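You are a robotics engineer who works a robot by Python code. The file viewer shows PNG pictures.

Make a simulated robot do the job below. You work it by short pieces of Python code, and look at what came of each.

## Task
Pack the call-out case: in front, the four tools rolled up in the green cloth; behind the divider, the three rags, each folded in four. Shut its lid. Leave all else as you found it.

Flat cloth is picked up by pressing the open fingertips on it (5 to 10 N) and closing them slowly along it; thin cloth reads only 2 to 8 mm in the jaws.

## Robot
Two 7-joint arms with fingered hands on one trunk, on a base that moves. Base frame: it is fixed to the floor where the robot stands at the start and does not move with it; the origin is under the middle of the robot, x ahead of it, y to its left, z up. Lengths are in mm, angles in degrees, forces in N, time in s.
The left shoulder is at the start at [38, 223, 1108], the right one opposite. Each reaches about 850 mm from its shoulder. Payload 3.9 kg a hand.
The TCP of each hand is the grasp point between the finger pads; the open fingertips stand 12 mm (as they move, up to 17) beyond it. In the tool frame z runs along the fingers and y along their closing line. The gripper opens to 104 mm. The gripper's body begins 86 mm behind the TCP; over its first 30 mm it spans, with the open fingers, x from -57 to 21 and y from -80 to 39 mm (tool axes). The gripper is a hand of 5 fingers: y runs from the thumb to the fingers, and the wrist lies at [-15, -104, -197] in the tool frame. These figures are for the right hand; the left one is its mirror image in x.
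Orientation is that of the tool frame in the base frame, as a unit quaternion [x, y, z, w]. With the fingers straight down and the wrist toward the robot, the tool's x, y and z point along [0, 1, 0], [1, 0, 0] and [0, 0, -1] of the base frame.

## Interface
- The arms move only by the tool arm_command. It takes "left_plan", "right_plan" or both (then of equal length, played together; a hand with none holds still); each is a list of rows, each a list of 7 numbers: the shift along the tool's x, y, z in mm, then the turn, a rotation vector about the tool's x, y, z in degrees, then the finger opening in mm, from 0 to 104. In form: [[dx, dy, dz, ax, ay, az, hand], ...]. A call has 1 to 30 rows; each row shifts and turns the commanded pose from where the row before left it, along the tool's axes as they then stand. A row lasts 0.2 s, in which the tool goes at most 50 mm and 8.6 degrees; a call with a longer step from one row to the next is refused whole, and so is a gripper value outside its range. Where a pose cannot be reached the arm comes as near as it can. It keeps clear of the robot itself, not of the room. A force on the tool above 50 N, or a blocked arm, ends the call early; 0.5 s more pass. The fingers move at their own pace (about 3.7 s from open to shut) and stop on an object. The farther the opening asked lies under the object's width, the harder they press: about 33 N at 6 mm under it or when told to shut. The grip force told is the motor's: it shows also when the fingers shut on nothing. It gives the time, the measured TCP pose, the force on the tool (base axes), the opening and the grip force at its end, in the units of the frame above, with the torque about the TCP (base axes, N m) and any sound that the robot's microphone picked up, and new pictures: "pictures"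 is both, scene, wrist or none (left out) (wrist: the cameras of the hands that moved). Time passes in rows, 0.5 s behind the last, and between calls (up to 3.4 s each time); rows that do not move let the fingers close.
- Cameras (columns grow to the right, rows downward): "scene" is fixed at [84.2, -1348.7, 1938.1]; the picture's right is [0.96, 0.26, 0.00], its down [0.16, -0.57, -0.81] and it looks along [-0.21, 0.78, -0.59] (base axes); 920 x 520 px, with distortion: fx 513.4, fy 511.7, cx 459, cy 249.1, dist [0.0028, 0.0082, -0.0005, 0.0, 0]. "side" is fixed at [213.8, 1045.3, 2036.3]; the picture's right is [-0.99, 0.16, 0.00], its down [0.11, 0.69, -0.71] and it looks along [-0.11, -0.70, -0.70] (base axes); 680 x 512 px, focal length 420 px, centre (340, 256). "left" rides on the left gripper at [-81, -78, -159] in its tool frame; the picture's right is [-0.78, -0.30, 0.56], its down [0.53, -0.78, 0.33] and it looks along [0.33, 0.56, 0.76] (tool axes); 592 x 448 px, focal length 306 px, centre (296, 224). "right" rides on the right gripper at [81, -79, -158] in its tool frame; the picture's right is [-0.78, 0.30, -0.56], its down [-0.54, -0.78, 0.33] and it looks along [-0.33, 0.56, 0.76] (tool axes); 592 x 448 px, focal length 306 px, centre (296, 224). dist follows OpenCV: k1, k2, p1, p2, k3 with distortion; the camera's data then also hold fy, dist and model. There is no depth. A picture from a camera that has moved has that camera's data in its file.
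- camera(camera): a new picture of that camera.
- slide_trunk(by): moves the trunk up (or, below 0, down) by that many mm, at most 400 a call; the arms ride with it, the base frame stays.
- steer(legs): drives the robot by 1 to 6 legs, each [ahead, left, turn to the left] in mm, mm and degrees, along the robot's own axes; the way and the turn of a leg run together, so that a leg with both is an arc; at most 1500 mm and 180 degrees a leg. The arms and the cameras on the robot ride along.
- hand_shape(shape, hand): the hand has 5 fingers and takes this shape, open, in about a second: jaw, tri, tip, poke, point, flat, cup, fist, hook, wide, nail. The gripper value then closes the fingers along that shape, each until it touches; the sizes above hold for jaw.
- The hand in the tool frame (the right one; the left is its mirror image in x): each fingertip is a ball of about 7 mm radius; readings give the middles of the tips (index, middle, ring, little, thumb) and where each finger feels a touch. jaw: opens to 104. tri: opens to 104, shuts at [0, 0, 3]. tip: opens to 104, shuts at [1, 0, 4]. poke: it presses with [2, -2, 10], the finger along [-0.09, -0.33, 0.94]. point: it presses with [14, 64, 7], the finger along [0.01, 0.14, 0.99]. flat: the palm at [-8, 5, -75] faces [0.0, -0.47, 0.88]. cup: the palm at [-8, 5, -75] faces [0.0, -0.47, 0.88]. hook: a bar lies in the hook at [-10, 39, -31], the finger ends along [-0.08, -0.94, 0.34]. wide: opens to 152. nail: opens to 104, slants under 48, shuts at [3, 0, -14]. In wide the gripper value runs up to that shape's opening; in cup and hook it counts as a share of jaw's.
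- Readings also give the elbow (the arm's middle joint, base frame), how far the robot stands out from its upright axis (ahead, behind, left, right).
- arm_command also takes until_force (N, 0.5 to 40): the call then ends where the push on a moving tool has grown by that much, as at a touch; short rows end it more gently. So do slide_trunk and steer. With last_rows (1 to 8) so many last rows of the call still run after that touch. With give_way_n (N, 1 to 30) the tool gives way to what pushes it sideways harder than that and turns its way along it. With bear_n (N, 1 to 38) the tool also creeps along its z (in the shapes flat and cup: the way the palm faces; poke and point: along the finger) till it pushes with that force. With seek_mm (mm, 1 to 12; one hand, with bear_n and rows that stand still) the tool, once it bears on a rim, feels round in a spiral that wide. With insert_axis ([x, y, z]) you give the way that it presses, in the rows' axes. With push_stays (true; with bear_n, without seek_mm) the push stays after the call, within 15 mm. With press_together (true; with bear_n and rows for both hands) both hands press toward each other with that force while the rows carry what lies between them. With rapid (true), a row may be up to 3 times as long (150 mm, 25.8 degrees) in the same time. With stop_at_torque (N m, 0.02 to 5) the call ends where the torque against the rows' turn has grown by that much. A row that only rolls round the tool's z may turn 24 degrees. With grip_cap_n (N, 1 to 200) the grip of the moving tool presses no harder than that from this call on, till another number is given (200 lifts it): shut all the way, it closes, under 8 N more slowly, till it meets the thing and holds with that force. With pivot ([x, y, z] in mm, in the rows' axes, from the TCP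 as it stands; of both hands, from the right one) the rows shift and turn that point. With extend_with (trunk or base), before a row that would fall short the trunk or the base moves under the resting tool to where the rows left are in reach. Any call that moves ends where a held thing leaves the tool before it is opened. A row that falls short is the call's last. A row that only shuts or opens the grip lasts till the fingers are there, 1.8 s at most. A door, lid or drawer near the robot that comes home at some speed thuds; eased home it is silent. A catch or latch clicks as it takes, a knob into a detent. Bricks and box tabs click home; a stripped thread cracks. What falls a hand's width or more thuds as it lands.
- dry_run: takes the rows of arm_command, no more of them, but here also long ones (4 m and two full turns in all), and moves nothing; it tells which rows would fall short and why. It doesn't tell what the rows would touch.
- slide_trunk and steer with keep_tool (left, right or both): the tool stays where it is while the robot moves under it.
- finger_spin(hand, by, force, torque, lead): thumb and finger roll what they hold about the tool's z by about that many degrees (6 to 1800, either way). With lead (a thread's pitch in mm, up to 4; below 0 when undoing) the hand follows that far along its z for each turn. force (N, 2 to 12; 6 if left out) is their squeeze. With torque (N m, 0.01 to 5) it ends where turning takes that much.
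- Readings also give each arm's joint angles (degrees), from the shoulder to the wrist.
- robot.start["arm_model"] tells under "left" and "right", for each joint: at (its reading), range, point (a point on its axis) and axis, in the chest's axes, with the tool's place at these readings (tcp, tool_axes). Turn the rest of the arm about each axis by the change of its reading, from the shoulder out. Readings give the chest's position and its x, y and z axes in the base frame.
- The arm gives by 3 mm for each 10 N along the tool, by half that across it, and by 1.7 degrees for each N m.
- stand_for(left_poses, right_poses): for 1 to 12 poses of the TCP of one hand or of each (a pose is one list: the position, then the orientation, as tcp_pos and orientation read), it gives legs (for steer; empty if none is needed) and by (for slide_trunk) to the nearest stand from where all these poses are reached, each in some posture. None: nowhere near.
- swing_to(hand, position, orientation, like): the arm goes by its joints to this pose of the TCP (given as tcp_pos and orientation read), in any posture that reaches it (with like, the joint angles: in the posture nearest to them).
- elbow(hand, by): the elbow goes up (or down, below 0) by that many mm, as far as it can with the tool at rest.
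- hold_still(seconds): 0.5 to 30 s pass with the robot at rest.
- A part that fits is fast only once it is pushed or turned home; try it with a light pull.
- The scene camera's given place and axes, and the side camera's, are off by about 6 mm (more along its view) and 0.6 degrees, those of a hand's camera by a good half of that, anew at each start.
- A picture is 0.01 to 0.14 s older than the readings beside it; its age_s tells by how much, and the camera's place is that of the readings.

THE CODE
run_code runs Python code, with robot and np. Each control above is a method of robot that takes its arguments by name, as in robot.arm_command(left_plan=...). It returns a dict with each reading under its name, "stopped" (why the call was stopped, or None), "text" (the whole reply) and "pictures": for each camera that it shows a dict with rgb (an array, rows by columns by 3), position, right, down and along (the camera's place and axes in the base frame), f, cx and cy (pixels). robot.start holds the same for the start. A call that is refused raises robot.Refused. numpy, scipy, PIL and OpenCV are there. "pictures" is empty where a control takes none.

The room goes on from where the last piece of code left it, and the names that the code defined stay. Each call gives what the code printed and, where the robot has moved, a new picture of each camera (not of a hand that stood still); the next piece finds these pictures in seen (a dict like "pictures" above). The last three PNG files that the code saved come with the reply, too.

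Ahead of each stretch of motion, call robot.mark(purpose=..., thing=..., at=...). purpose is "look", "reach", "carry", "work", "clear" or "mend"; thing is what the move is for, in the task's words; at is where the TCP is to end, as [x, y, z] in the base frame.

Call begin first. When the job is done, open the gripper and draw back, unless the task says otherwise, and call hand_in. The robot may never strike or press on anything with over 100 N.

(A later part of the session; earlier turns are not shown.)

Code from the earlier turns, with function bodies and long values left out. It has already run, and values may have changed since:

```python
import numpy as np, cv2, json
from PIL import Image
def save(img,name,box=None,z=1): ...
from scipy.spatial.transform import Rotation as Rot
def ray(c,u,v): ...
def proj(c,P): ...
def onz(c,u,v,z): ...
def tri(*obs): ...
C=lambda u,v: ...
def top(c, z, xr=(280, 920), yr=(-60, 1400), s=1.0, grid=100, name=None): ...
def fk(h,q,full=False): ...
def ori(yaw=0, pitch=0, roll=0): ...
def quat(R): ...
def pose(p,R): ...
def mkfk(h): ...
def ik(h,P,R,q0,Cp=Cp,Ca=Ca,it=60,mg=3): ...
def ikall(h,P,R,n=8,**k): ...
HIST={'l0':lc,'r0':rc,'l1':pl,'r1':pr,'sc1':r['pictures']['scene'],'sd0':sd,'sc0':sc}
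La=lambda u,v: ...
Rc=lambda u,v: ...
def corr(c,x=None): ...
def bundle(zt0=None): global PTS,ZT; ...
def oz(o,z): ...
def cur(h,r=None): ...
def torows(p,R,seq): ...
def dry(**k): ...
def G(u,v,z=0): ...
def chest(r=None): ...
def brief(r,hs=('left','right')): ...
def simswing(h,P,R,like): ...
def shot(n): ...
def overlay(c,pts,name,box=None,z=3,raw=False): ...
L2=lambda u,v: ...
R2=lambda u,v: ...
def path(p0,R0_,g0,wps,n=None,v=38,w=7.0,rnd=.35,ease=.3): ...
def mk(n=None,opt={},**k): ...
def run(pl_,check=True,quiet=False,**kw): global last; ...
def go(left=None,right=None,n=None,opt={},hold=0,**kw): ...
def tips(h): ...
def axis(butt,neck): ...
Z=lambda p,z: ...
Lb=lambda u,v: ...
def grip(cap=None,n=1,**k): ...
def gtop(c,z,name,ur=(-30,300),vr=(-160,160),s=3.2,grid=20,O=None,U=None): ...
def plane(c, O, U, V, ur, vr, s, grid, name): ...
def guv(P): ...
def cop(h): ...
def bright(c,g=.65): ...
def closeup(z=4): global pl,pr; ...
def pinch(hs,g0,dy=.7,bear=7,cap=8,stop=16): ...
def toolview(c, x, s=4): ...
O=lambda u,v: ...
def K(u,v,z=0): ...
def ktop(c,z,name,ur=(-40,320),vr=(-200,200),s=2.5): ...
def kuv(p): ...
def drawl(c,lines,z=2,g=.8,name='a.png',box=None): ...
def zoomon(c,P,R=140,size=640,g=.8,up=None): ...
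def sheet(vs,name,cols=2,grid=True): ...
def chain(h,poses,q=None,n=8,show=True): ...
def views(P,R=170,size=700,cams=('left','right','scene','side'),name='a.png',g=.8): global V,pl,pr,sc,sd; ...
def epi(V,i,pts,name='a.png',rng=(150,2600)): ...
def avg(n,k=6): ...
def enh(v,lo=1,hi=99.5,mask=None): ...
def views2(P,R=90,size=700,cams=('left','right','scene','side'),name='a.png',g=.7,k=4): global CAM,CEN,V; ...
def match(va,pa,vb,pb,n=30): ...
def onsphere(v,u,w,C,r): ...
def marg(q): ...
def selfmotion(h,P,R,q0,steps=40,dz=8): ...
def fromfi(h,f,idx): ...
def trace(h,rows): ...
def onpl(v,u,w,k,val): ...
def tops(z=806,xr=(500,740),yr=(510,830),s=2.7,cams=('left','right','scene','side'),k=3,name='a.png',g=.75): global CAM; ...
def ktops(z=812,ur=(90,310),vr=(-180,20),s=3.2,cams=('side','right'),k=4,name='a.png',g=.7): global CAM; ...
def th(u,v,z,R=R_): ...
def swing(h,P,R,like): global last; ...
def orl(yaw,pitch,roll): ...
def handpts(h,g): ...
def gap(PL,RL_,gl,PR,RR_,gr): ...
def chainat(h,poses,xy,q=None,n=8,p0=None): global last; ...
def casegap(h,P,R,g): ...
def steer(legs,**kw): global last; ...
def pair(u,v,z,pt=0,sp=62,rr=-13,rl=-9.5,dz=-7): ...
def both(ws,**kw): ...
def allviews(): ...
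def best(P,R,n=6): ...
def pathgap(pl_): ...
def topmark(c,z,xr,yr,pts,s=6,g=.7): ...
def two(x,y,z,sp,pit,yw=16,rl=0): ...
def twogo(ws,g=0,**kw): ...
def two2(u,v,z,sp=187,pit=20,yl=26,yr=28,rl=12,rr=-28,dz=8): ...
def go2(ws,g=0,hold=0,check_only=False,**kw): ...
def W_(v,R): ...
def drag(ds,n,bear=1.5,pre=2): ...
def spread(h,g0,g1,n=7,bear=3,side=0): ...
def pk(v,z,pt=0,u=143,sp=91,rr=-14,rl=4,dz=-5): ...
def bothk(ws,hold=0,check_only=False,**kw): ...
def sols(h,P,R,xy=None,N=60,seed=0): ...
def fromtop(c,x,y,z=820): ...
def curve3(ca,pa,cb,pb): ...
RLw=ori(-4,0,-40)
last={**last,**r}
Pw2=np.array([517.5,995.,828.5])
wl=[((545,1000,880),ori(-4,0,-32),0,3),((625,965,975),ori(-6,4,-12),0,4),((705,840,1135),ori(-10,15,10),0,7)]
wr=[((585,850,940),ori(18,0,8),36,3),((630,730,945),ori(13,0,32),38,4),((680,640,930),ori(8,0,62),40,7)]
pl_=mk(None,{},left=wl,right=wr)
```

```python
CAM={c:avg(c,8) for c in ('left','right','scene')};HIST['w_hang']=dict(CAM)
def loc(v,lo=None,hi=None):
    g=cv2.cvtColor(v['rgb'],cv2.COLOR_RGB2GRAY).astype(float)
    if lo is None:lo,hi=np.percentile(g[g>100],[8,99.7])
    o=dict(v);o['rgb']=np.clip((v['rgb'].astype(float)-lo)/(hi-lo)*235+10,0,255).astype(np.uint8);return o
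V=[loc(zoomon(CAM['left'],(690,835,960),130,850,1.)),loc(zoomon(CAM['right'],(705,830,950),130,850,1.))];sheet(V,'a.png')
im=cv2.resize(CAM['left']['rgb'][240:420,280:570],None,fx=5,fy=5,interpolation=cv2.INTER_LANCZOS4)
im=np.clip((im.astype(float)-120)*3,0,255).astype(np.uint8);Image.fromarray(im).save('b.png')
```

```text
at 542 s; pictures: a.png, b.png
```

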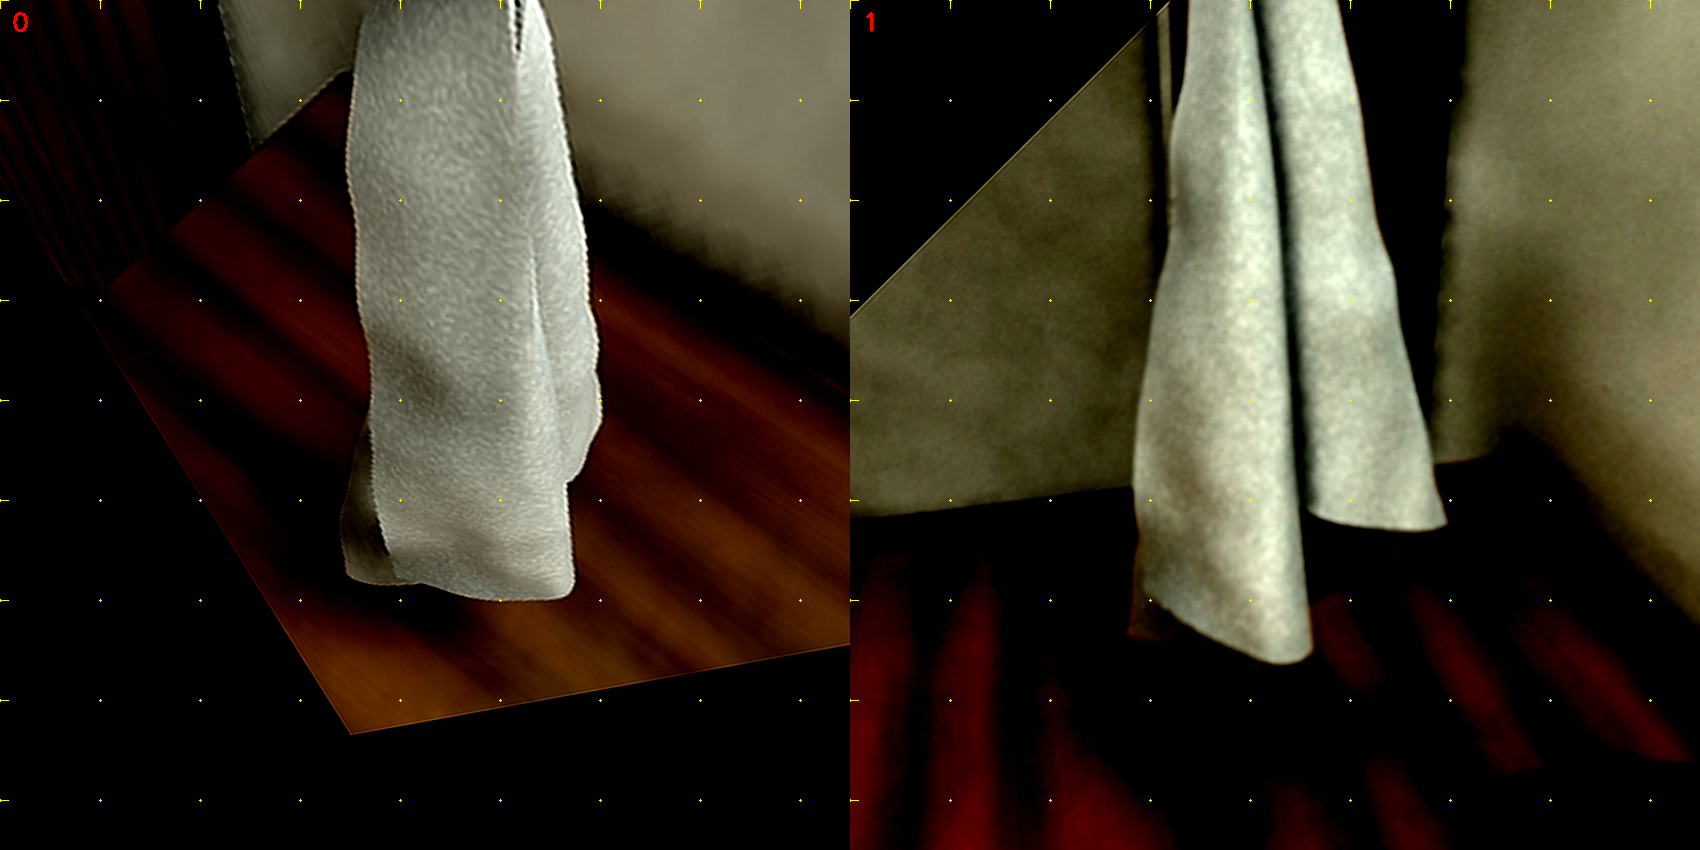

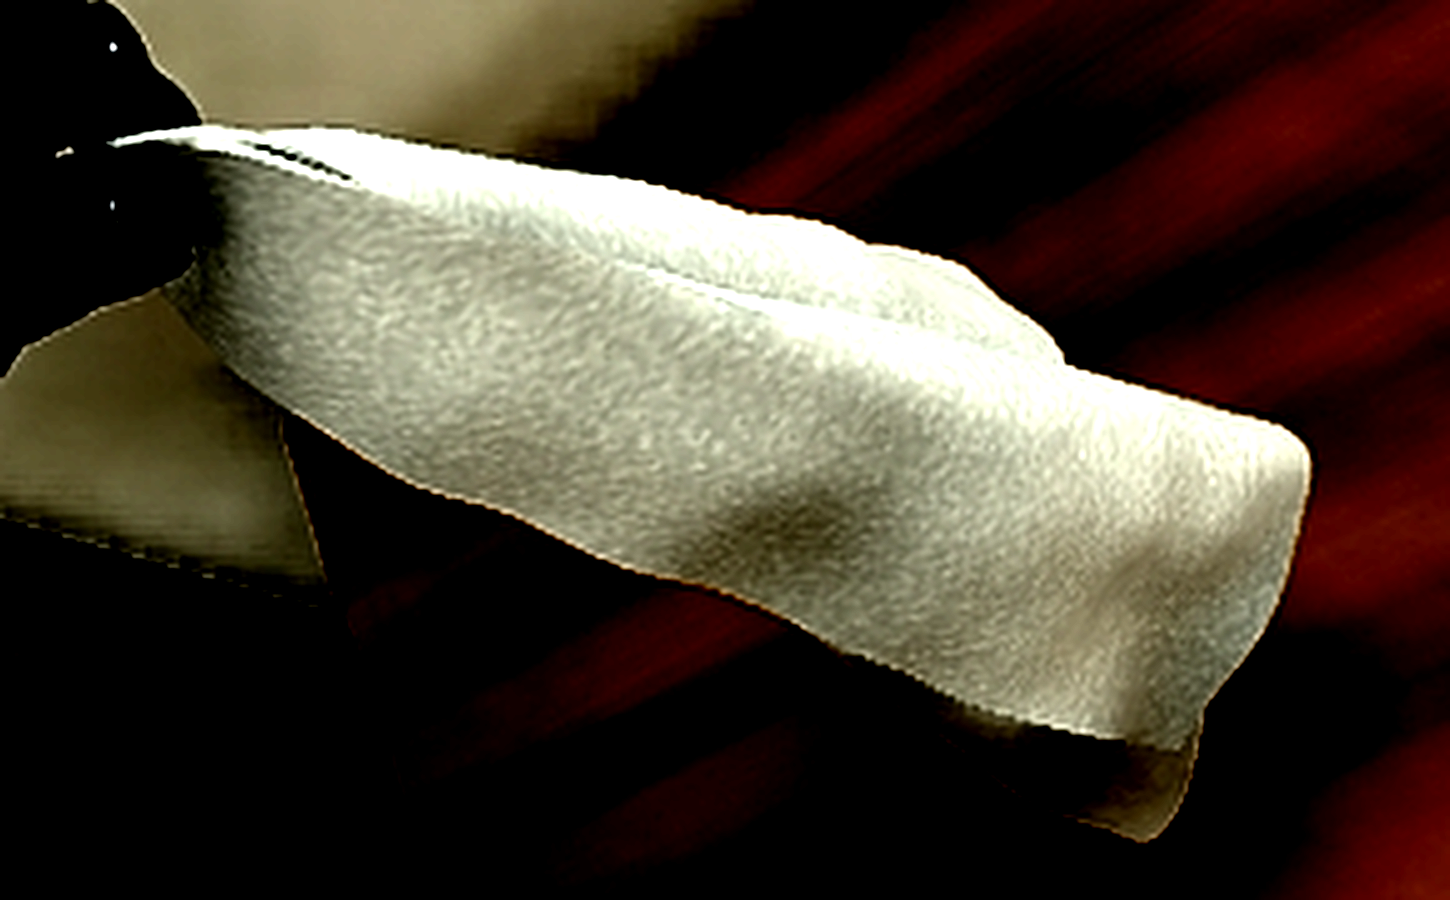

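```python
print('w3',tri((V[0],395,572),(V[1],293,595)))
print('near lobe low',tri((V[0],560,597),(V[1],450,660)))
print('back lobe',tri((V[0],348,575),(V[1],280,635)))
sc=zoomon(CAM['scene'],(715,830,950),130,850,1.)
a=zoomon(CAM['right'],(715,830,930),90,850,.75);b=zoomon(CAM['left'],(705,830,1100),60,850,1.6)
sheet([enh(a),enh(sc),enh(b),enh(zoomon(CAM['right'],(705,830,1040),70,850,1.2))],'a.png');VA=[a,sc,b]
print('far lobe',curve3(V[1],[(595,522),(540,528),(462,508)],V[0],[(598,380),(600,415),(585,455),(567,483)]))
```

```text
w3 (array([661. , 828.1, 899. ]), [0.4, 0.4])
near lobe low (array([689.1, 775.5, 903.4]), [4.2, 4.2])
back lobe (array([658.3, 847.9, 869.9]), [0.7, 0.7])
(595, 522) [751.1 802.9 921.8] 0.0 [598. 388.]
(540, 528) [728.  794.  929.3] 0.0 [590. 442.]
(462, 508) [703.7 791.3 942.8] 1.4 [567. 483.]
far lobe [[751.1 802.9 921.8]
 [728.  794.  929.3]
 [703.7 791.3 942.8]]
at 542 s; pictures: a.png
```

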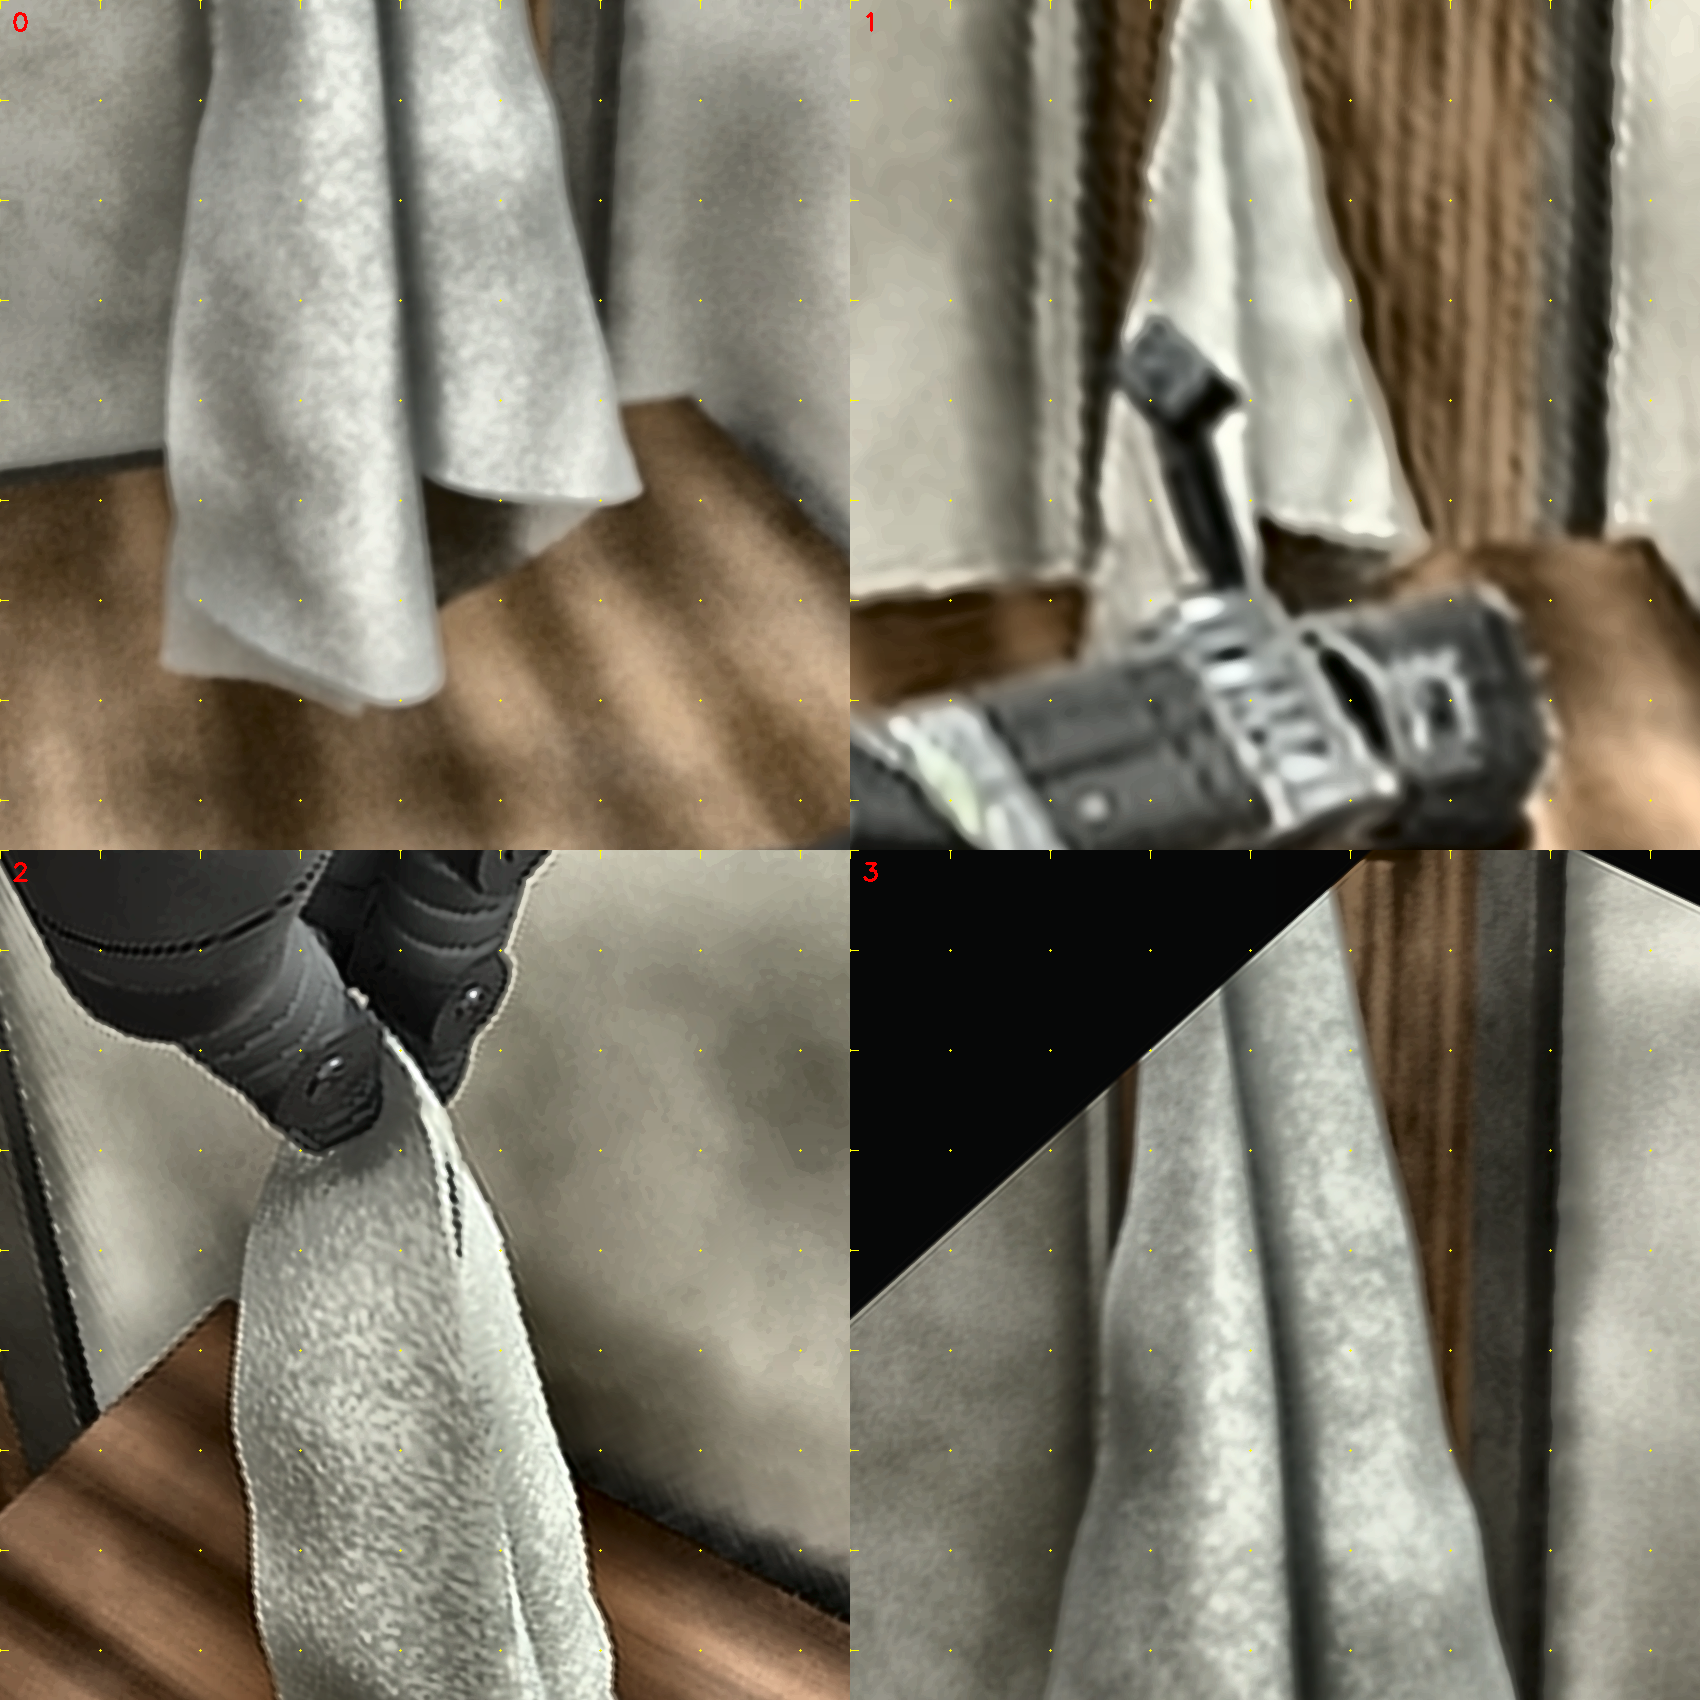

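```python
o,d=ray(VA[0],352,712);Pp=cur('left')[0];print(o)
for y in (800,830,860,890,920):
    P=o+d*(y-o[1])/d[1];print(np.round(P),round(np.linalg.norm(P-Pp)),np.round(proj(V[0],P[None])[0]),np.round(proj(VA[1],P[None])[0]))
o,d=ray(VA[0],428,476)
for y in (790,810,830,850):
    P=o+d*(y-o[1])/d[1];print('groove',np.round(P),round(np.linalg.norm(P-Pp)),np.round(proj(V[0],P[None])[0]),np.round(proj(VA[1],P[None])[0]))
print(tri((VA[0],428,476),(VA[1],412,520)),tri((VA[0],640,490),(VA[1],575,535)))
print('roll45');_=sols('left',(700,880,1110),ori(-10,15,45),N=40)
print(last['left_elbow'],last['right_elbow'])
Image.fromarray(cv2.resize(CAM['scene']['rgb'][100:230,700:790],None,fx=8,fy=8,interpolation=cv2.INTER_LANCZOS4)).save('a.png')
```

```text
[ 609.7  556.8 1087.9]
[687. 800. 884.] 255 [501. 570.] [366. 672.]
[697. 830. 859.] 277 [446. 529.] [369. 702.]
[707. 860. 833.] 303 [399. 494.] [373. 731.]
[716. 890. 808.] 331 [358. 463.] [376. 759.]
[726. 920. 783.] 362 [323. 437.] [380. 787.]
groove [700. 790. 942.] 199 [562. 498.] [415. 505.]
groove [708. 810. 930.] 208 [518. 462.] [421. 513.]
groove [716. 830. 917.] 218 [478. 430.] [427. 522.]
groove [723. 850. 905.] 231 [443. 401.] [433. 530.]
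(array([706.5, 809.9, 929. ]), [1.7, 1.7]) (array([757.3, 811. , 915.8]), [0.3, 0.3])
roll45
[23, -20, -24, 123, -59, -93, -27] [391. 841. 972.]
[35, -1, -37, 123, -45, -112, -12] [460. 939. 985.]
[127, 12, -131, 123, 58, -94, 93] [ 533. 1003. 1430.]
[140, -2, -144, 123, 67, -77, 102] [ 487.  933. 1483.]
[24, -20, -24, 123, 121, 93, 153] [391. 842. 972.]
[109, 23, -113, 123, -135, 112, -101] [ 565. 1058. 1339.]
[539.0, 1082.0, 1105.0] [388.0, 272.0, 1110.0]
at 542 s; pictures: a.png
```

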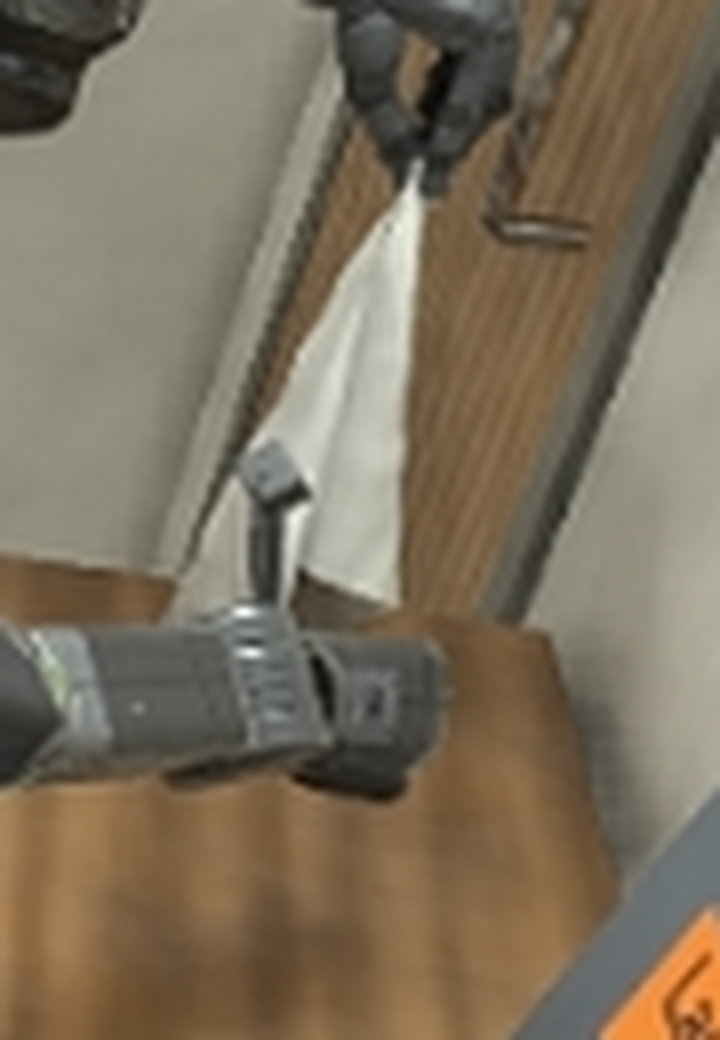

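```python
def tcp_for_thumb(T,R,g):return np.array(T,float)-R@np.array([0,-(g/2+7.5),3])
Rr=ori(22,0,68);Pr=tcp_for_thumb((724,752,943),Rr,58);print(Pr)
q=chain('right',[(Pr,Rr),(tcp_for_thumb((701,828,943),Rr,58),Rr),(tcp_for_thumb((722,800,943),ori(-10,0,65),50),ori(-10,0,65))])
print('cam',Pr+Rr@np.array([81,-79,-158]))
pl_=mk(None,{},right=[(Pr,Rr,58)]);print(len(pl_['right']),robot.dry_run(right_plan=pl_['right'])['text'][:300])
```

```text
[758.9 763.1 944.1]
right [759. 763. 944.] q [51.0, 22.0, -64.0, 64.0, 126.0, -41.0, -5.0] err 0.1 elbow [ 471.  405. 1056.] wrist [ 733.  549. 1004.]
right [736. 839. 944.] q [52.0, 16.0, -70.0, 68.0, 121.0, -31.0, 3.0] err 0.2 elbow [ 481.  433. 1052.] wrist [ 710.  625. 1004.]
right [754. 792. 944.] q [85.0, 20.0, -127.0, 93.0, 148.0, 34.0, 24.0] err 0.2 elbow [ 534.  406. 1203.] wrist [ 619.  628. 1014.]
cam [ 729.1  625.8 1078.4]
4 every row is in reach
right fingertips at the last pose, as now bent (base frame): [[781.0, 778.0, 948.0], [785.0, 772.0, 932.0], [788.0, 764.0, 917.0], [796.0, 749.0, 909.0], [733.0, 755.0, 943.0]]
at 542 s; pictures: scene, side
```

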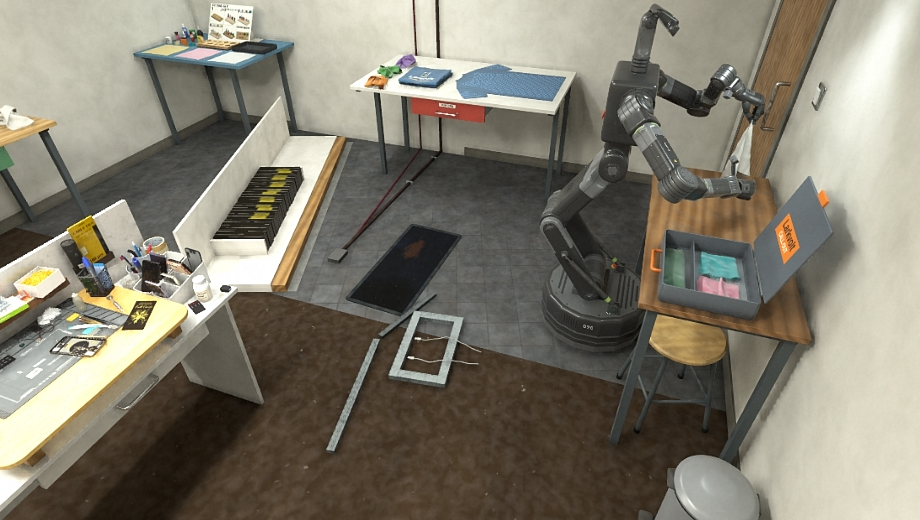

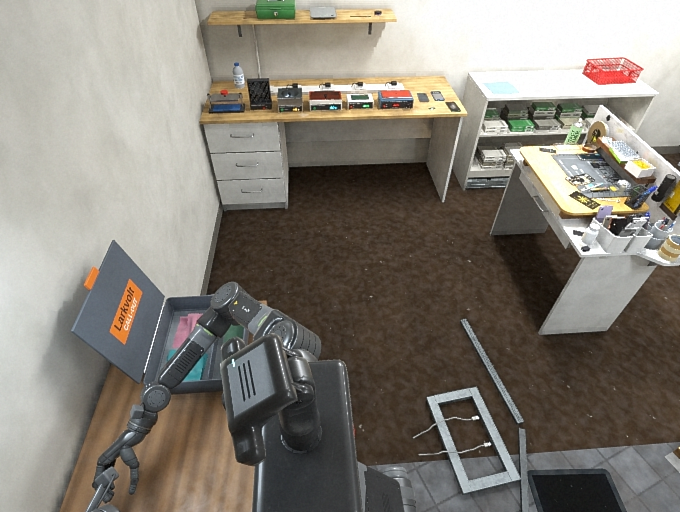

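```python
robot.mark(purpose="reach",thing="white rag",at=[740,825,944])
Rold=CAM['right']
go(right=[(Pr+[3,-6,0],Rr,58,6)])
views2((715,812,935),R=75,size=800,cams=('right',),name='a.png',k=8,g=.9);CAM['left']=avg('left',4);CAM['scene']=avg('scene',6)
V=[V[0],enh(zoomon(Rold,(715,812,935),75,800,.9))];sheet(V,'a.png');HIST['w_hang2']=dict(CAM)
```

```text
t 544.4 stopped None
right [762.9 756.2 943.6] z [-0.35, 0.86, -0.37] y [0.93, 0.37, -0.01] F [-0.6, 0.1, -0.4] w 56.8 gf 0.0 q [51.0, 22.0, -62.0, 63.0, 125.0, -43.0, -5.0]
   right joints allow a turn about the tool's z of [110.0, -40.0]
at 545 s; pictures: scene, right, side, a.png
```

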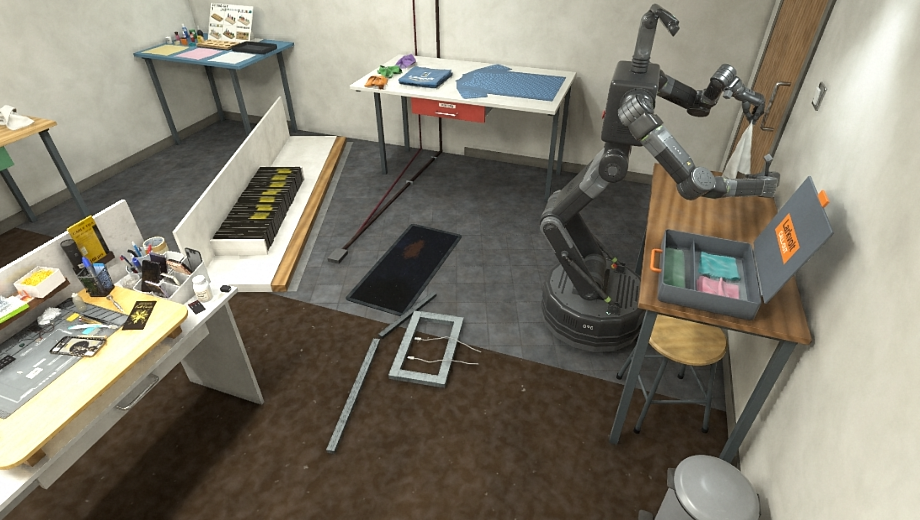

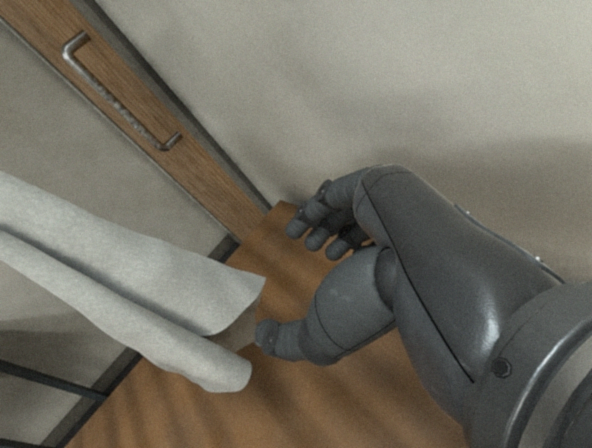

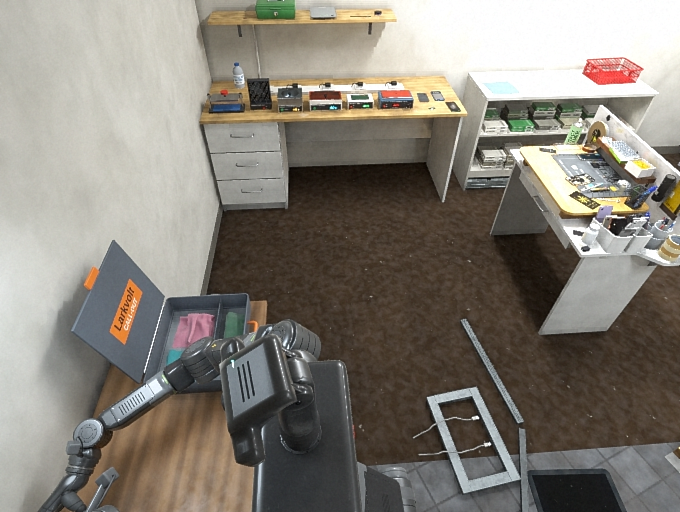

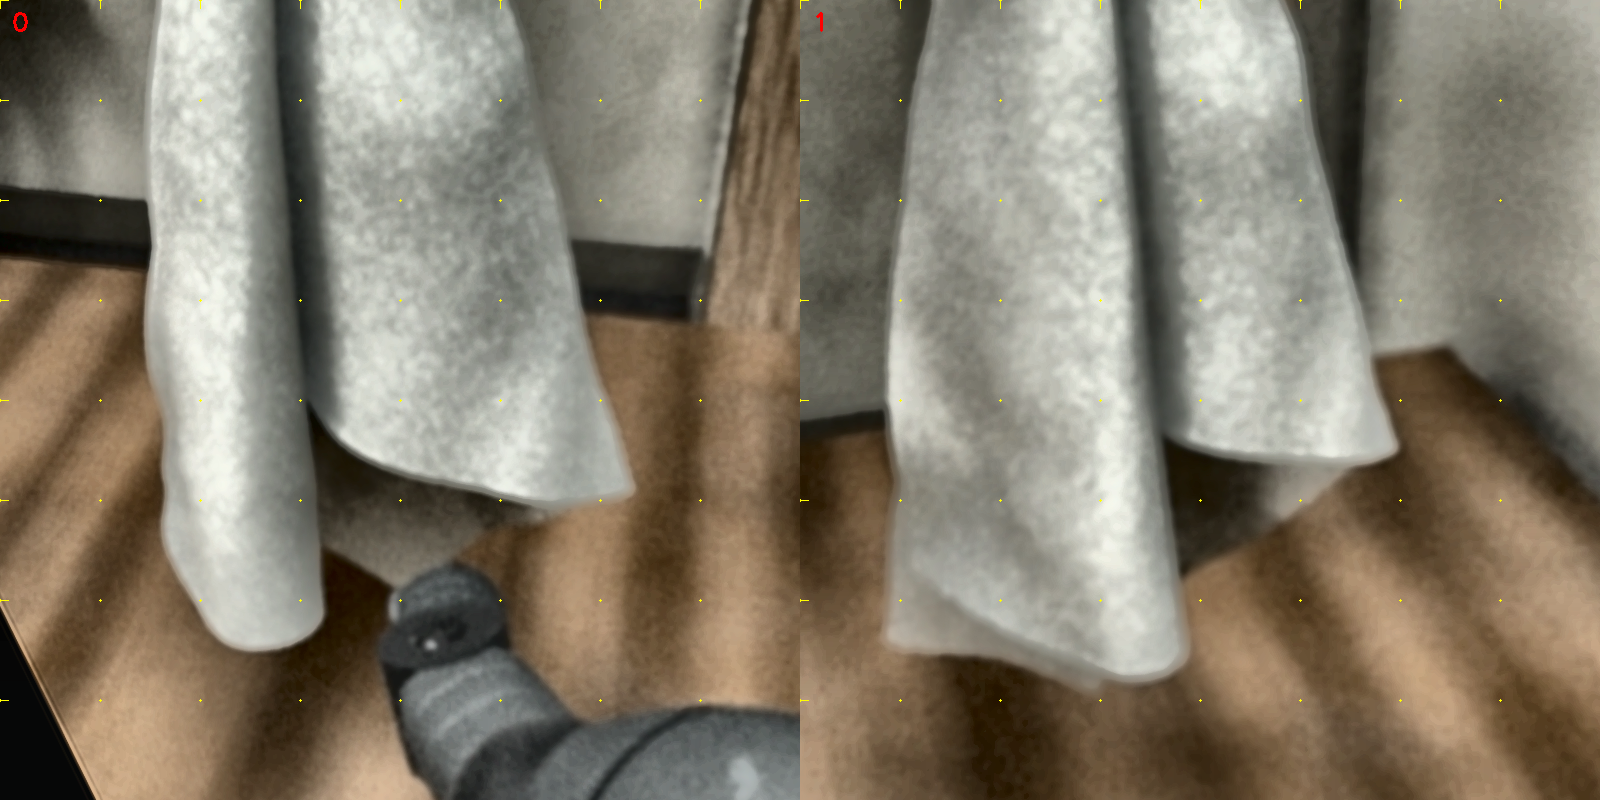

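```python
print('tip',tri((V[0],632,490),(V[1],597,448)))
print('w4',tri((V[0],412,598),(V[1],292,690)))
print('near lobe');curve3(V[0],[(165,540),(200,615),(225,642),(260,651),(300,640),(323,615)],V[1],[(110,565),(150,592),(230,640),(290,668),(330,680),(370,672),(387,655),(385,630)])
print('far');curve3(V[0],[(600,496),(550,502),(450,482),(380,462),(335,432),(312,402)],V[1],[(597,448),(560,462),(500,463),(440,458),(400,450),(375,440),(362,428)])
def onsph(c,u,v,d,Pp):
    o,dd=ray(c,u,v);b=(Pp-o)@dd;h=np.sqrt(max(0,d*d-np.sum((Pp-o)**2)+b*b));return o+dd*(b+h),o+dd*(b-h)
for p in [(632,490),(550,502),(450,482),(380,462),(335,432),(312,402)]:print(p,[np.round(onsph(V[0],*p,d,Pp)[0]) for d in (210,216,222)])
```

```text
tip (array([760.9, 817.3, 911.5]), [0.3, 0.3])
w4 (array([712.2, 875.1, 819.4]), [0.8, 0.8])
near lobe
(165, 540) [669.3 801.6 905. ] 0.0 [190. 616.]
(200, 615) [680.3 783.1 904.2] 0.1 [280. 663.]
(225, 642) [686.1 777.7 903.3] 0.0 [322. 678.]
(260, 651) [692.8 776.4 903. ] 0.0 [360. 674.]
(300, 640) [697.4 790.5 891.2] 0.0 [356. 675.]
(323, 615) [697.8 814.6 873.2] 0.0 [317. 676.]
far
(600, 496) [754.2 812.7 913.7] 0.0 [578. 455.]
(550, 502) [744.1 803.3 919.6] 0.0 [556. 462.]
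(450, 482) [725.4 799.7 926.1] 0.0 [477. 461.]
(380, 462) [712.8 797.3 931.9] 0.0 [420. 454.]
(335, 432) [704.4 800.  936. ] 0.0 [371. 436.]
(312, 402) [701.  797.8 941.7] 2.0 [362. 428.]
(632, 490) [array([756., 785., 940.]), array([758., 795., 931.]), array([759., 804., 923.])]
(550, 502) [array([743., 784., 937.]), array([744., 794., 928.]), array([744., 803., 920.])]
(450, 482) [array([726., 793., 932.]), array([725., 803., 924.]), array([725., 811., 916.])]
(380, 462) [array([712., 800., 929.]), array([711., 810., 922.]), array([710., 818., 914.])]
(335, 432) [array([703., 811., 927.]), array([701., 820., 920.]), array([700., 828., 914.])]
(312, 402) [array([697., 821., 926.]), array([695., 830., 920.]), array([694., 838., 914.])]
at 545 s; pictures: none, as the robot has not moved
```

```python
w3rel=np.array([661-704.1,828-840.2,899-1135.3])
for Lp,dl,ry in (((720,780,1135),35,-55),((720,720,1135),45,-60),((740,760,1135),55,-60)):
    Rz=Rot.from_euler('z',dl,degrees=True).as_matrix();w3=np.array(Lp)+Rz@w3rel
    print('---',Lp,dl,np.round(w3));print('left');_=sols('left',Lp,ori(-10+dl,15,10),N=30)
    print('right');_=sols('right',w3+[10,0,12],ori(ry,0,68),N=30)
```

```text
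--- (720, 780, 1135) 35 [692. 745. 899.]
left
[115, 11, -107, 102, 68, -105, 112] [ 565.  991. 1374.]
[146, -12, -142, 102, 100, -64, 116] [ 452.  879. 1498.]
[108, 12, -100, 102, -118, 112, -71] [ 577.  998. 1340.]
[145, -11, -142, 102, -81, 65, -64] [ 455.  883. 1497.]
right
[-7, -11, -31, 103, -56, -40, 121] [214. 599. 925.]
[42, 19, -90, 103, -31, -86, 169] [ 435.  426. 1006.]
[65, 13, -117, 103, -13, -95, -168] [ 515.  449. 1098.]
[19, 13, -64, 103, 135, 71, -30] [340. 460. 942.]
[-12, -20, -23, 103, 124, 31, -70] [195. 649. 943.]
[57, 16, -108, 103, 160, 93, 4] [ 491.  435. 1065.]
--- (720, 720, 1135) 45 [698. 681. 899.]
left
[139, -20, -138, 84, 109, -78, 114] [ 468.  831. 1461.]
[112, -3, -105, 84, -107, 111, -65] [ 566.  911. 1360.]
[139, -20, -138, 84, -71, 78, -66] [ 468.  831. 1461.]
right
[9, 15, -50, 107, -47, -64, 144] [291. 454. 930.]
[-12, -18, -18, 107, -51, -31, 107] [195. 634. 937.]
[39, 26, -85, 107, -33, -85, 169] [ 412.  387. 1007.]
[65, 21, -117, 107, -14, -96, -166] [ 503.  405. 1104.]
[-8, -8, -25, 107, 127, 40, -61] [209. 581. 922.]
[-12, -20, -16, 107, 131, 29, -76] [193. 646. 942.]
[17, 20, -60, 107, 136, 71, -29] [327. 424. 947.]
[58, 24, -109, 107, 160, 94, 6] [ 481.  393. 1076.]
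--- (740, 760, 1135) 55 [725. 718. 899.]
left
[135, -17, -142, 80, 111, -83, 116] [ 488.  847. 1451.]
[113, -1, -110, 80, -102, 112, -62] [ 566.  923. 1365.]
right
[6, 1, -41, 99, -53, -56, 136] [283. 532. 920.]
[-6, -20, -20, 99, -59, -34, 115] [226. 646. 939.]
[42, 19, -86, 99, -30, -84, 169] [ 436.  425. 1008.]
[66, 14, -115, 99, -10, -93, -167] [ 517.  442. 1105.]
[9, 3, -45, 99, 128, 59, -41] [295. 516. 923.]
[-6, -20, -20, 99, 121, 34, -65] [226. 646. 939.]
[20, 12, -59, 99, 135, 70, -30] [347. 467. 943.]
[56, 18, -103, 99, 161, 91, 3] [ 487.  427. 1063.]
at 545 s; pictures: none, as the robot has not moved
```

```python
Wv=[zoomon(HIST['w_hang']['left'],(690,835,960),130,850,1.),zoomon(HIST['w_hang']['right'],(705,830,950),130,850,1.)]
a=enh(zoomon(CAM['left'],(665,830,905),55,800,1.));b=enh(zoomon(HIST['w_hang']['right'],(665,830,905),55,800,1.));sheet([a,b],'a.png');VA=[a,b]
curve3(Wv[0],[(395,572),(385,545),(378,520),(373,480),(372,440),(370,380),(358,300)],Wv[1],[(293,600),(290,545),(285,490),(287,420),(300,330),(318,260),(322,180),(335,100)])
Rb=ori(55,0,-72);Pb=np.array([668.,816,917])
ws=[((700,700,945),ori(25,0,35)),((620,740,945),ori(35,0,-15)),((600,830,925),ori(50,0,-62)),(Pb-Rb[:,2]*35,Rb),(Pb,Rb),((600,770,980),ori(70,0,-40)),((535,830,1060),ori(85,0,-8))]
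q=chain('right',ws)
q=chain('left',[((730,850,1100),ori(-50,10,5)),((755,815,1045),ori(-94,0,0))])
```

```text
(395, 572) [660.4 827.3 902.9] 0.0 [292. 586.]
(385, 545) [661.1 831.1 923.3] 0.0 [288. 523.]
(378, 520) [661.9 833.6 941.5] 0.0 [286. 466.]
(373, 480) [665.4 836.7 963. ] 0.0 [291. 395.]
(372, 440) [669.5 839.1 980.8] 0.0 [299. 334.]
(370, 380) [ 677.   844.1 1000. ] 0.0 [317. 263.]
(358, 300) [ 682.1  849.7 1028.5] 0.0 [326. 158.]
right [700. 700. 945.] q [69.0, 40.0, -87.0, 96.0, 85.0, -33.0, 33.0] err 0.1 elbow [ 465.  315. 1150.] wrist [ 659.  542. 1098.]
right [620. 740. 945.] q [80.0, 20.0, -101.0, 120.0, 34.0, -79.0, 64.0] err 0.1 elbow [ 534.  411. 1185.] wrist [ 514.  710. 1139.]
right [600. 830. 925.] q [79.0, -19.0, -124.0, 101.0, 18.0, -106.0, 57.0] err 0.0 elbow [ 537.  625. 1174.] wrist [ 405.  857. 1031.]
right [641. 835. 928.] q [80.0, -20.0, -130.0, 95.0, 12.0, -102.0, 52.0] err 0.1 elbow [ 536.  631. 1179.] wrist [ 431.  854. 1003.]
right [668. 816. 917.] q [81.0, -17.0, -132.0, 94.0, 10.0, -98.0, 53.0] err 0.0 elbow [ 542.  613. 1180.] wrist [458. 835. 992.]
right [600. 770. 980.] q [97.0, 12.0, -118.0, 129.0, 21.0, -72.0, 53.0] err 0.0 elbow [ 552.  455. 1270.] wrist [ 456.  711. 1141.]
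right [ 535.  830. 1060.] q [111.0, 15.0, -106.0, 121.0, 79.0, -38.0, 24.0] err 0.1 elbow [ 530.  440. 1351.] wrist [ 513.  727. 1257.]
left [ 730.  850. 1100.] q [52.0, 38.0, -32.0, 114.0, 61.0, -82.0, 4.0] err 0.0 elbow [ 496. 1148. 1094.] wrist [ 640.  954. 1277.]
left [ 755.  815. 1045.] q [63.0, 25.0, -41.0, 78.0, 85.0, -93.0, -48.0] err 0.0 elbow [ 549. 1075. 1120.] wrist [ 777.  918. 1242.]
at 545 s; pictures: a.png
```

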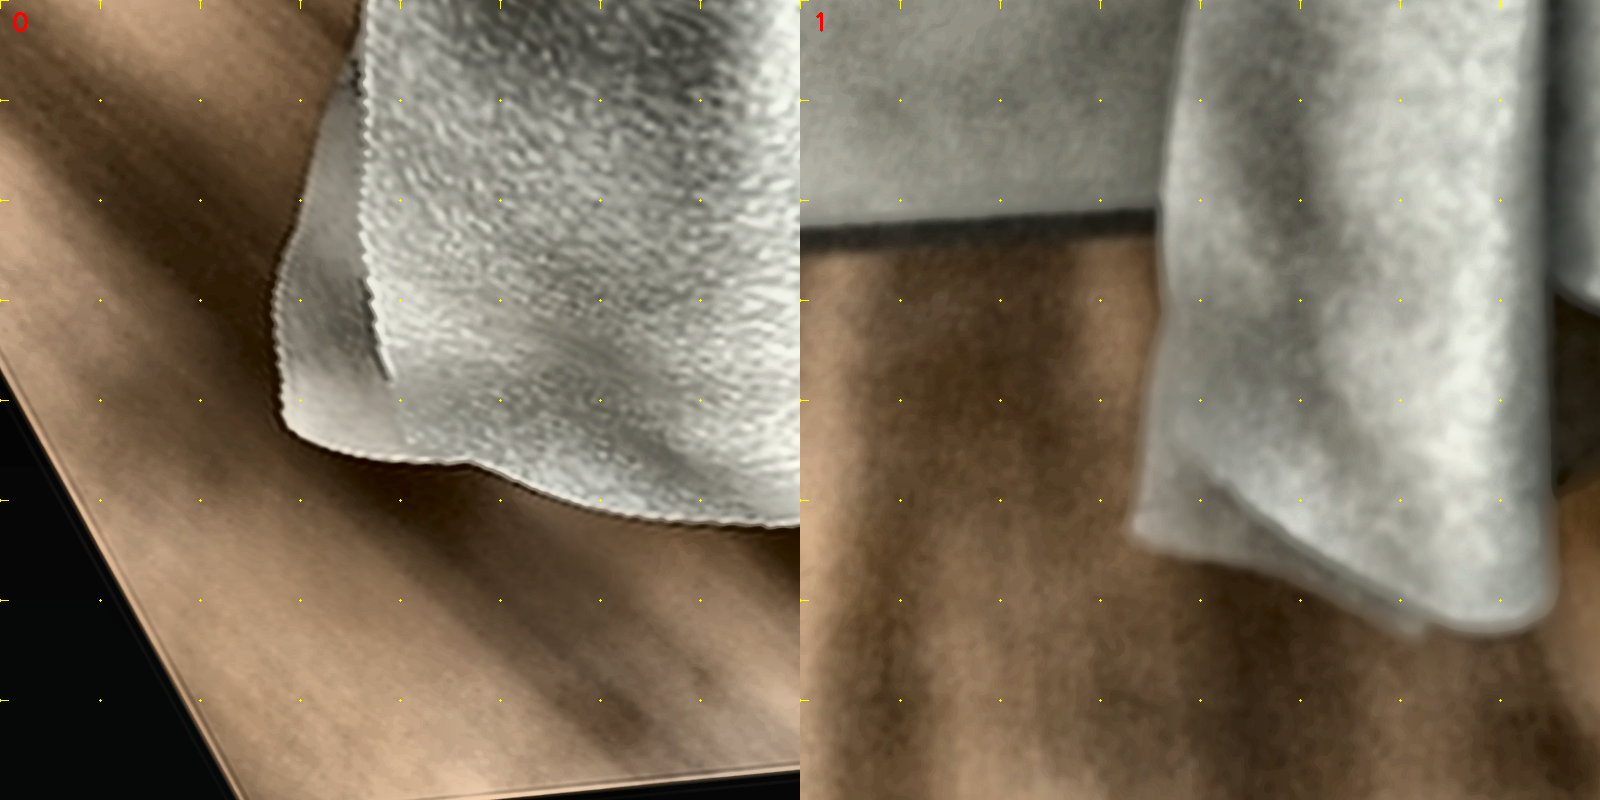

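```python
robot.mark(purpose="reach",thing="white rag",at=Pb.tolist())
Ppre=Pb-Rb[:,2]*45+[0,3,-8]
ws=[((715,695,945),ori(24,0,40),30),((622,735,945),ori(36,0,-15),26),((598,815,928),ori(50,0,-60),24),(Ppre,Rb,24)]
pl_=mk(None,{},right=ws);print(len(pl_['right']),pathgap(pl_))
# clearance of the hand to the hanging rag
cone=np.array([Pp+(np.array(b)-Pp)*s for b in ((660,827,900),(669,802,905),(690,776,903),(725,800,926),(761,817,911),(658,848,870),(712,875,819)) for s in np.linspace(.2,1,17)])
p,R=cur('right');m=[]
for row in pl_['right']:
    p=p+R@np.array(row[:3]);R=R@Rot.from_rotvec(row[3:6],degrees=True).as_matrix();a=handpts('right',row[6]);A=p+a[:,:3]@R.T
    m.append(int((np.linalg.norm(A[:,None]-cone[None],axis=2)-a[:,3][:,None]).min()))
print(m)
if min(m)>8:
    run(pl_)
    views2((665,830,915),R=70,size=800,cams=('left','right'),name='a.png',k=5,g=1.)
```

```text
23 (12, 23, (np.float64(72.7), [-81.0, -79.0, -158.0], [-15.0, -104.0, -197.0]))
[49, 55, 63, 70, 71, 67, 60, 52, 47, 44, 40, 39, 42, 41, 40, 37, 35, 37, 40, 39, 32, 22, 13]
t 549.6 stopped None
right [632.8 844.8 923.1] z [0.78, -0.55, -0.3] y [0.58, 0.82, 0.0] F [-0.2, 0.8, -0.6] w 24.0 gf 0.0 q [66.0, -13.0, -118.0, 94.0, -7.0, -104.0, 35.0]
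   right joints allow a turn about the tool's z of [50.0, -90.0]
at 550 s; pictures: scene, right, side, a.png
```

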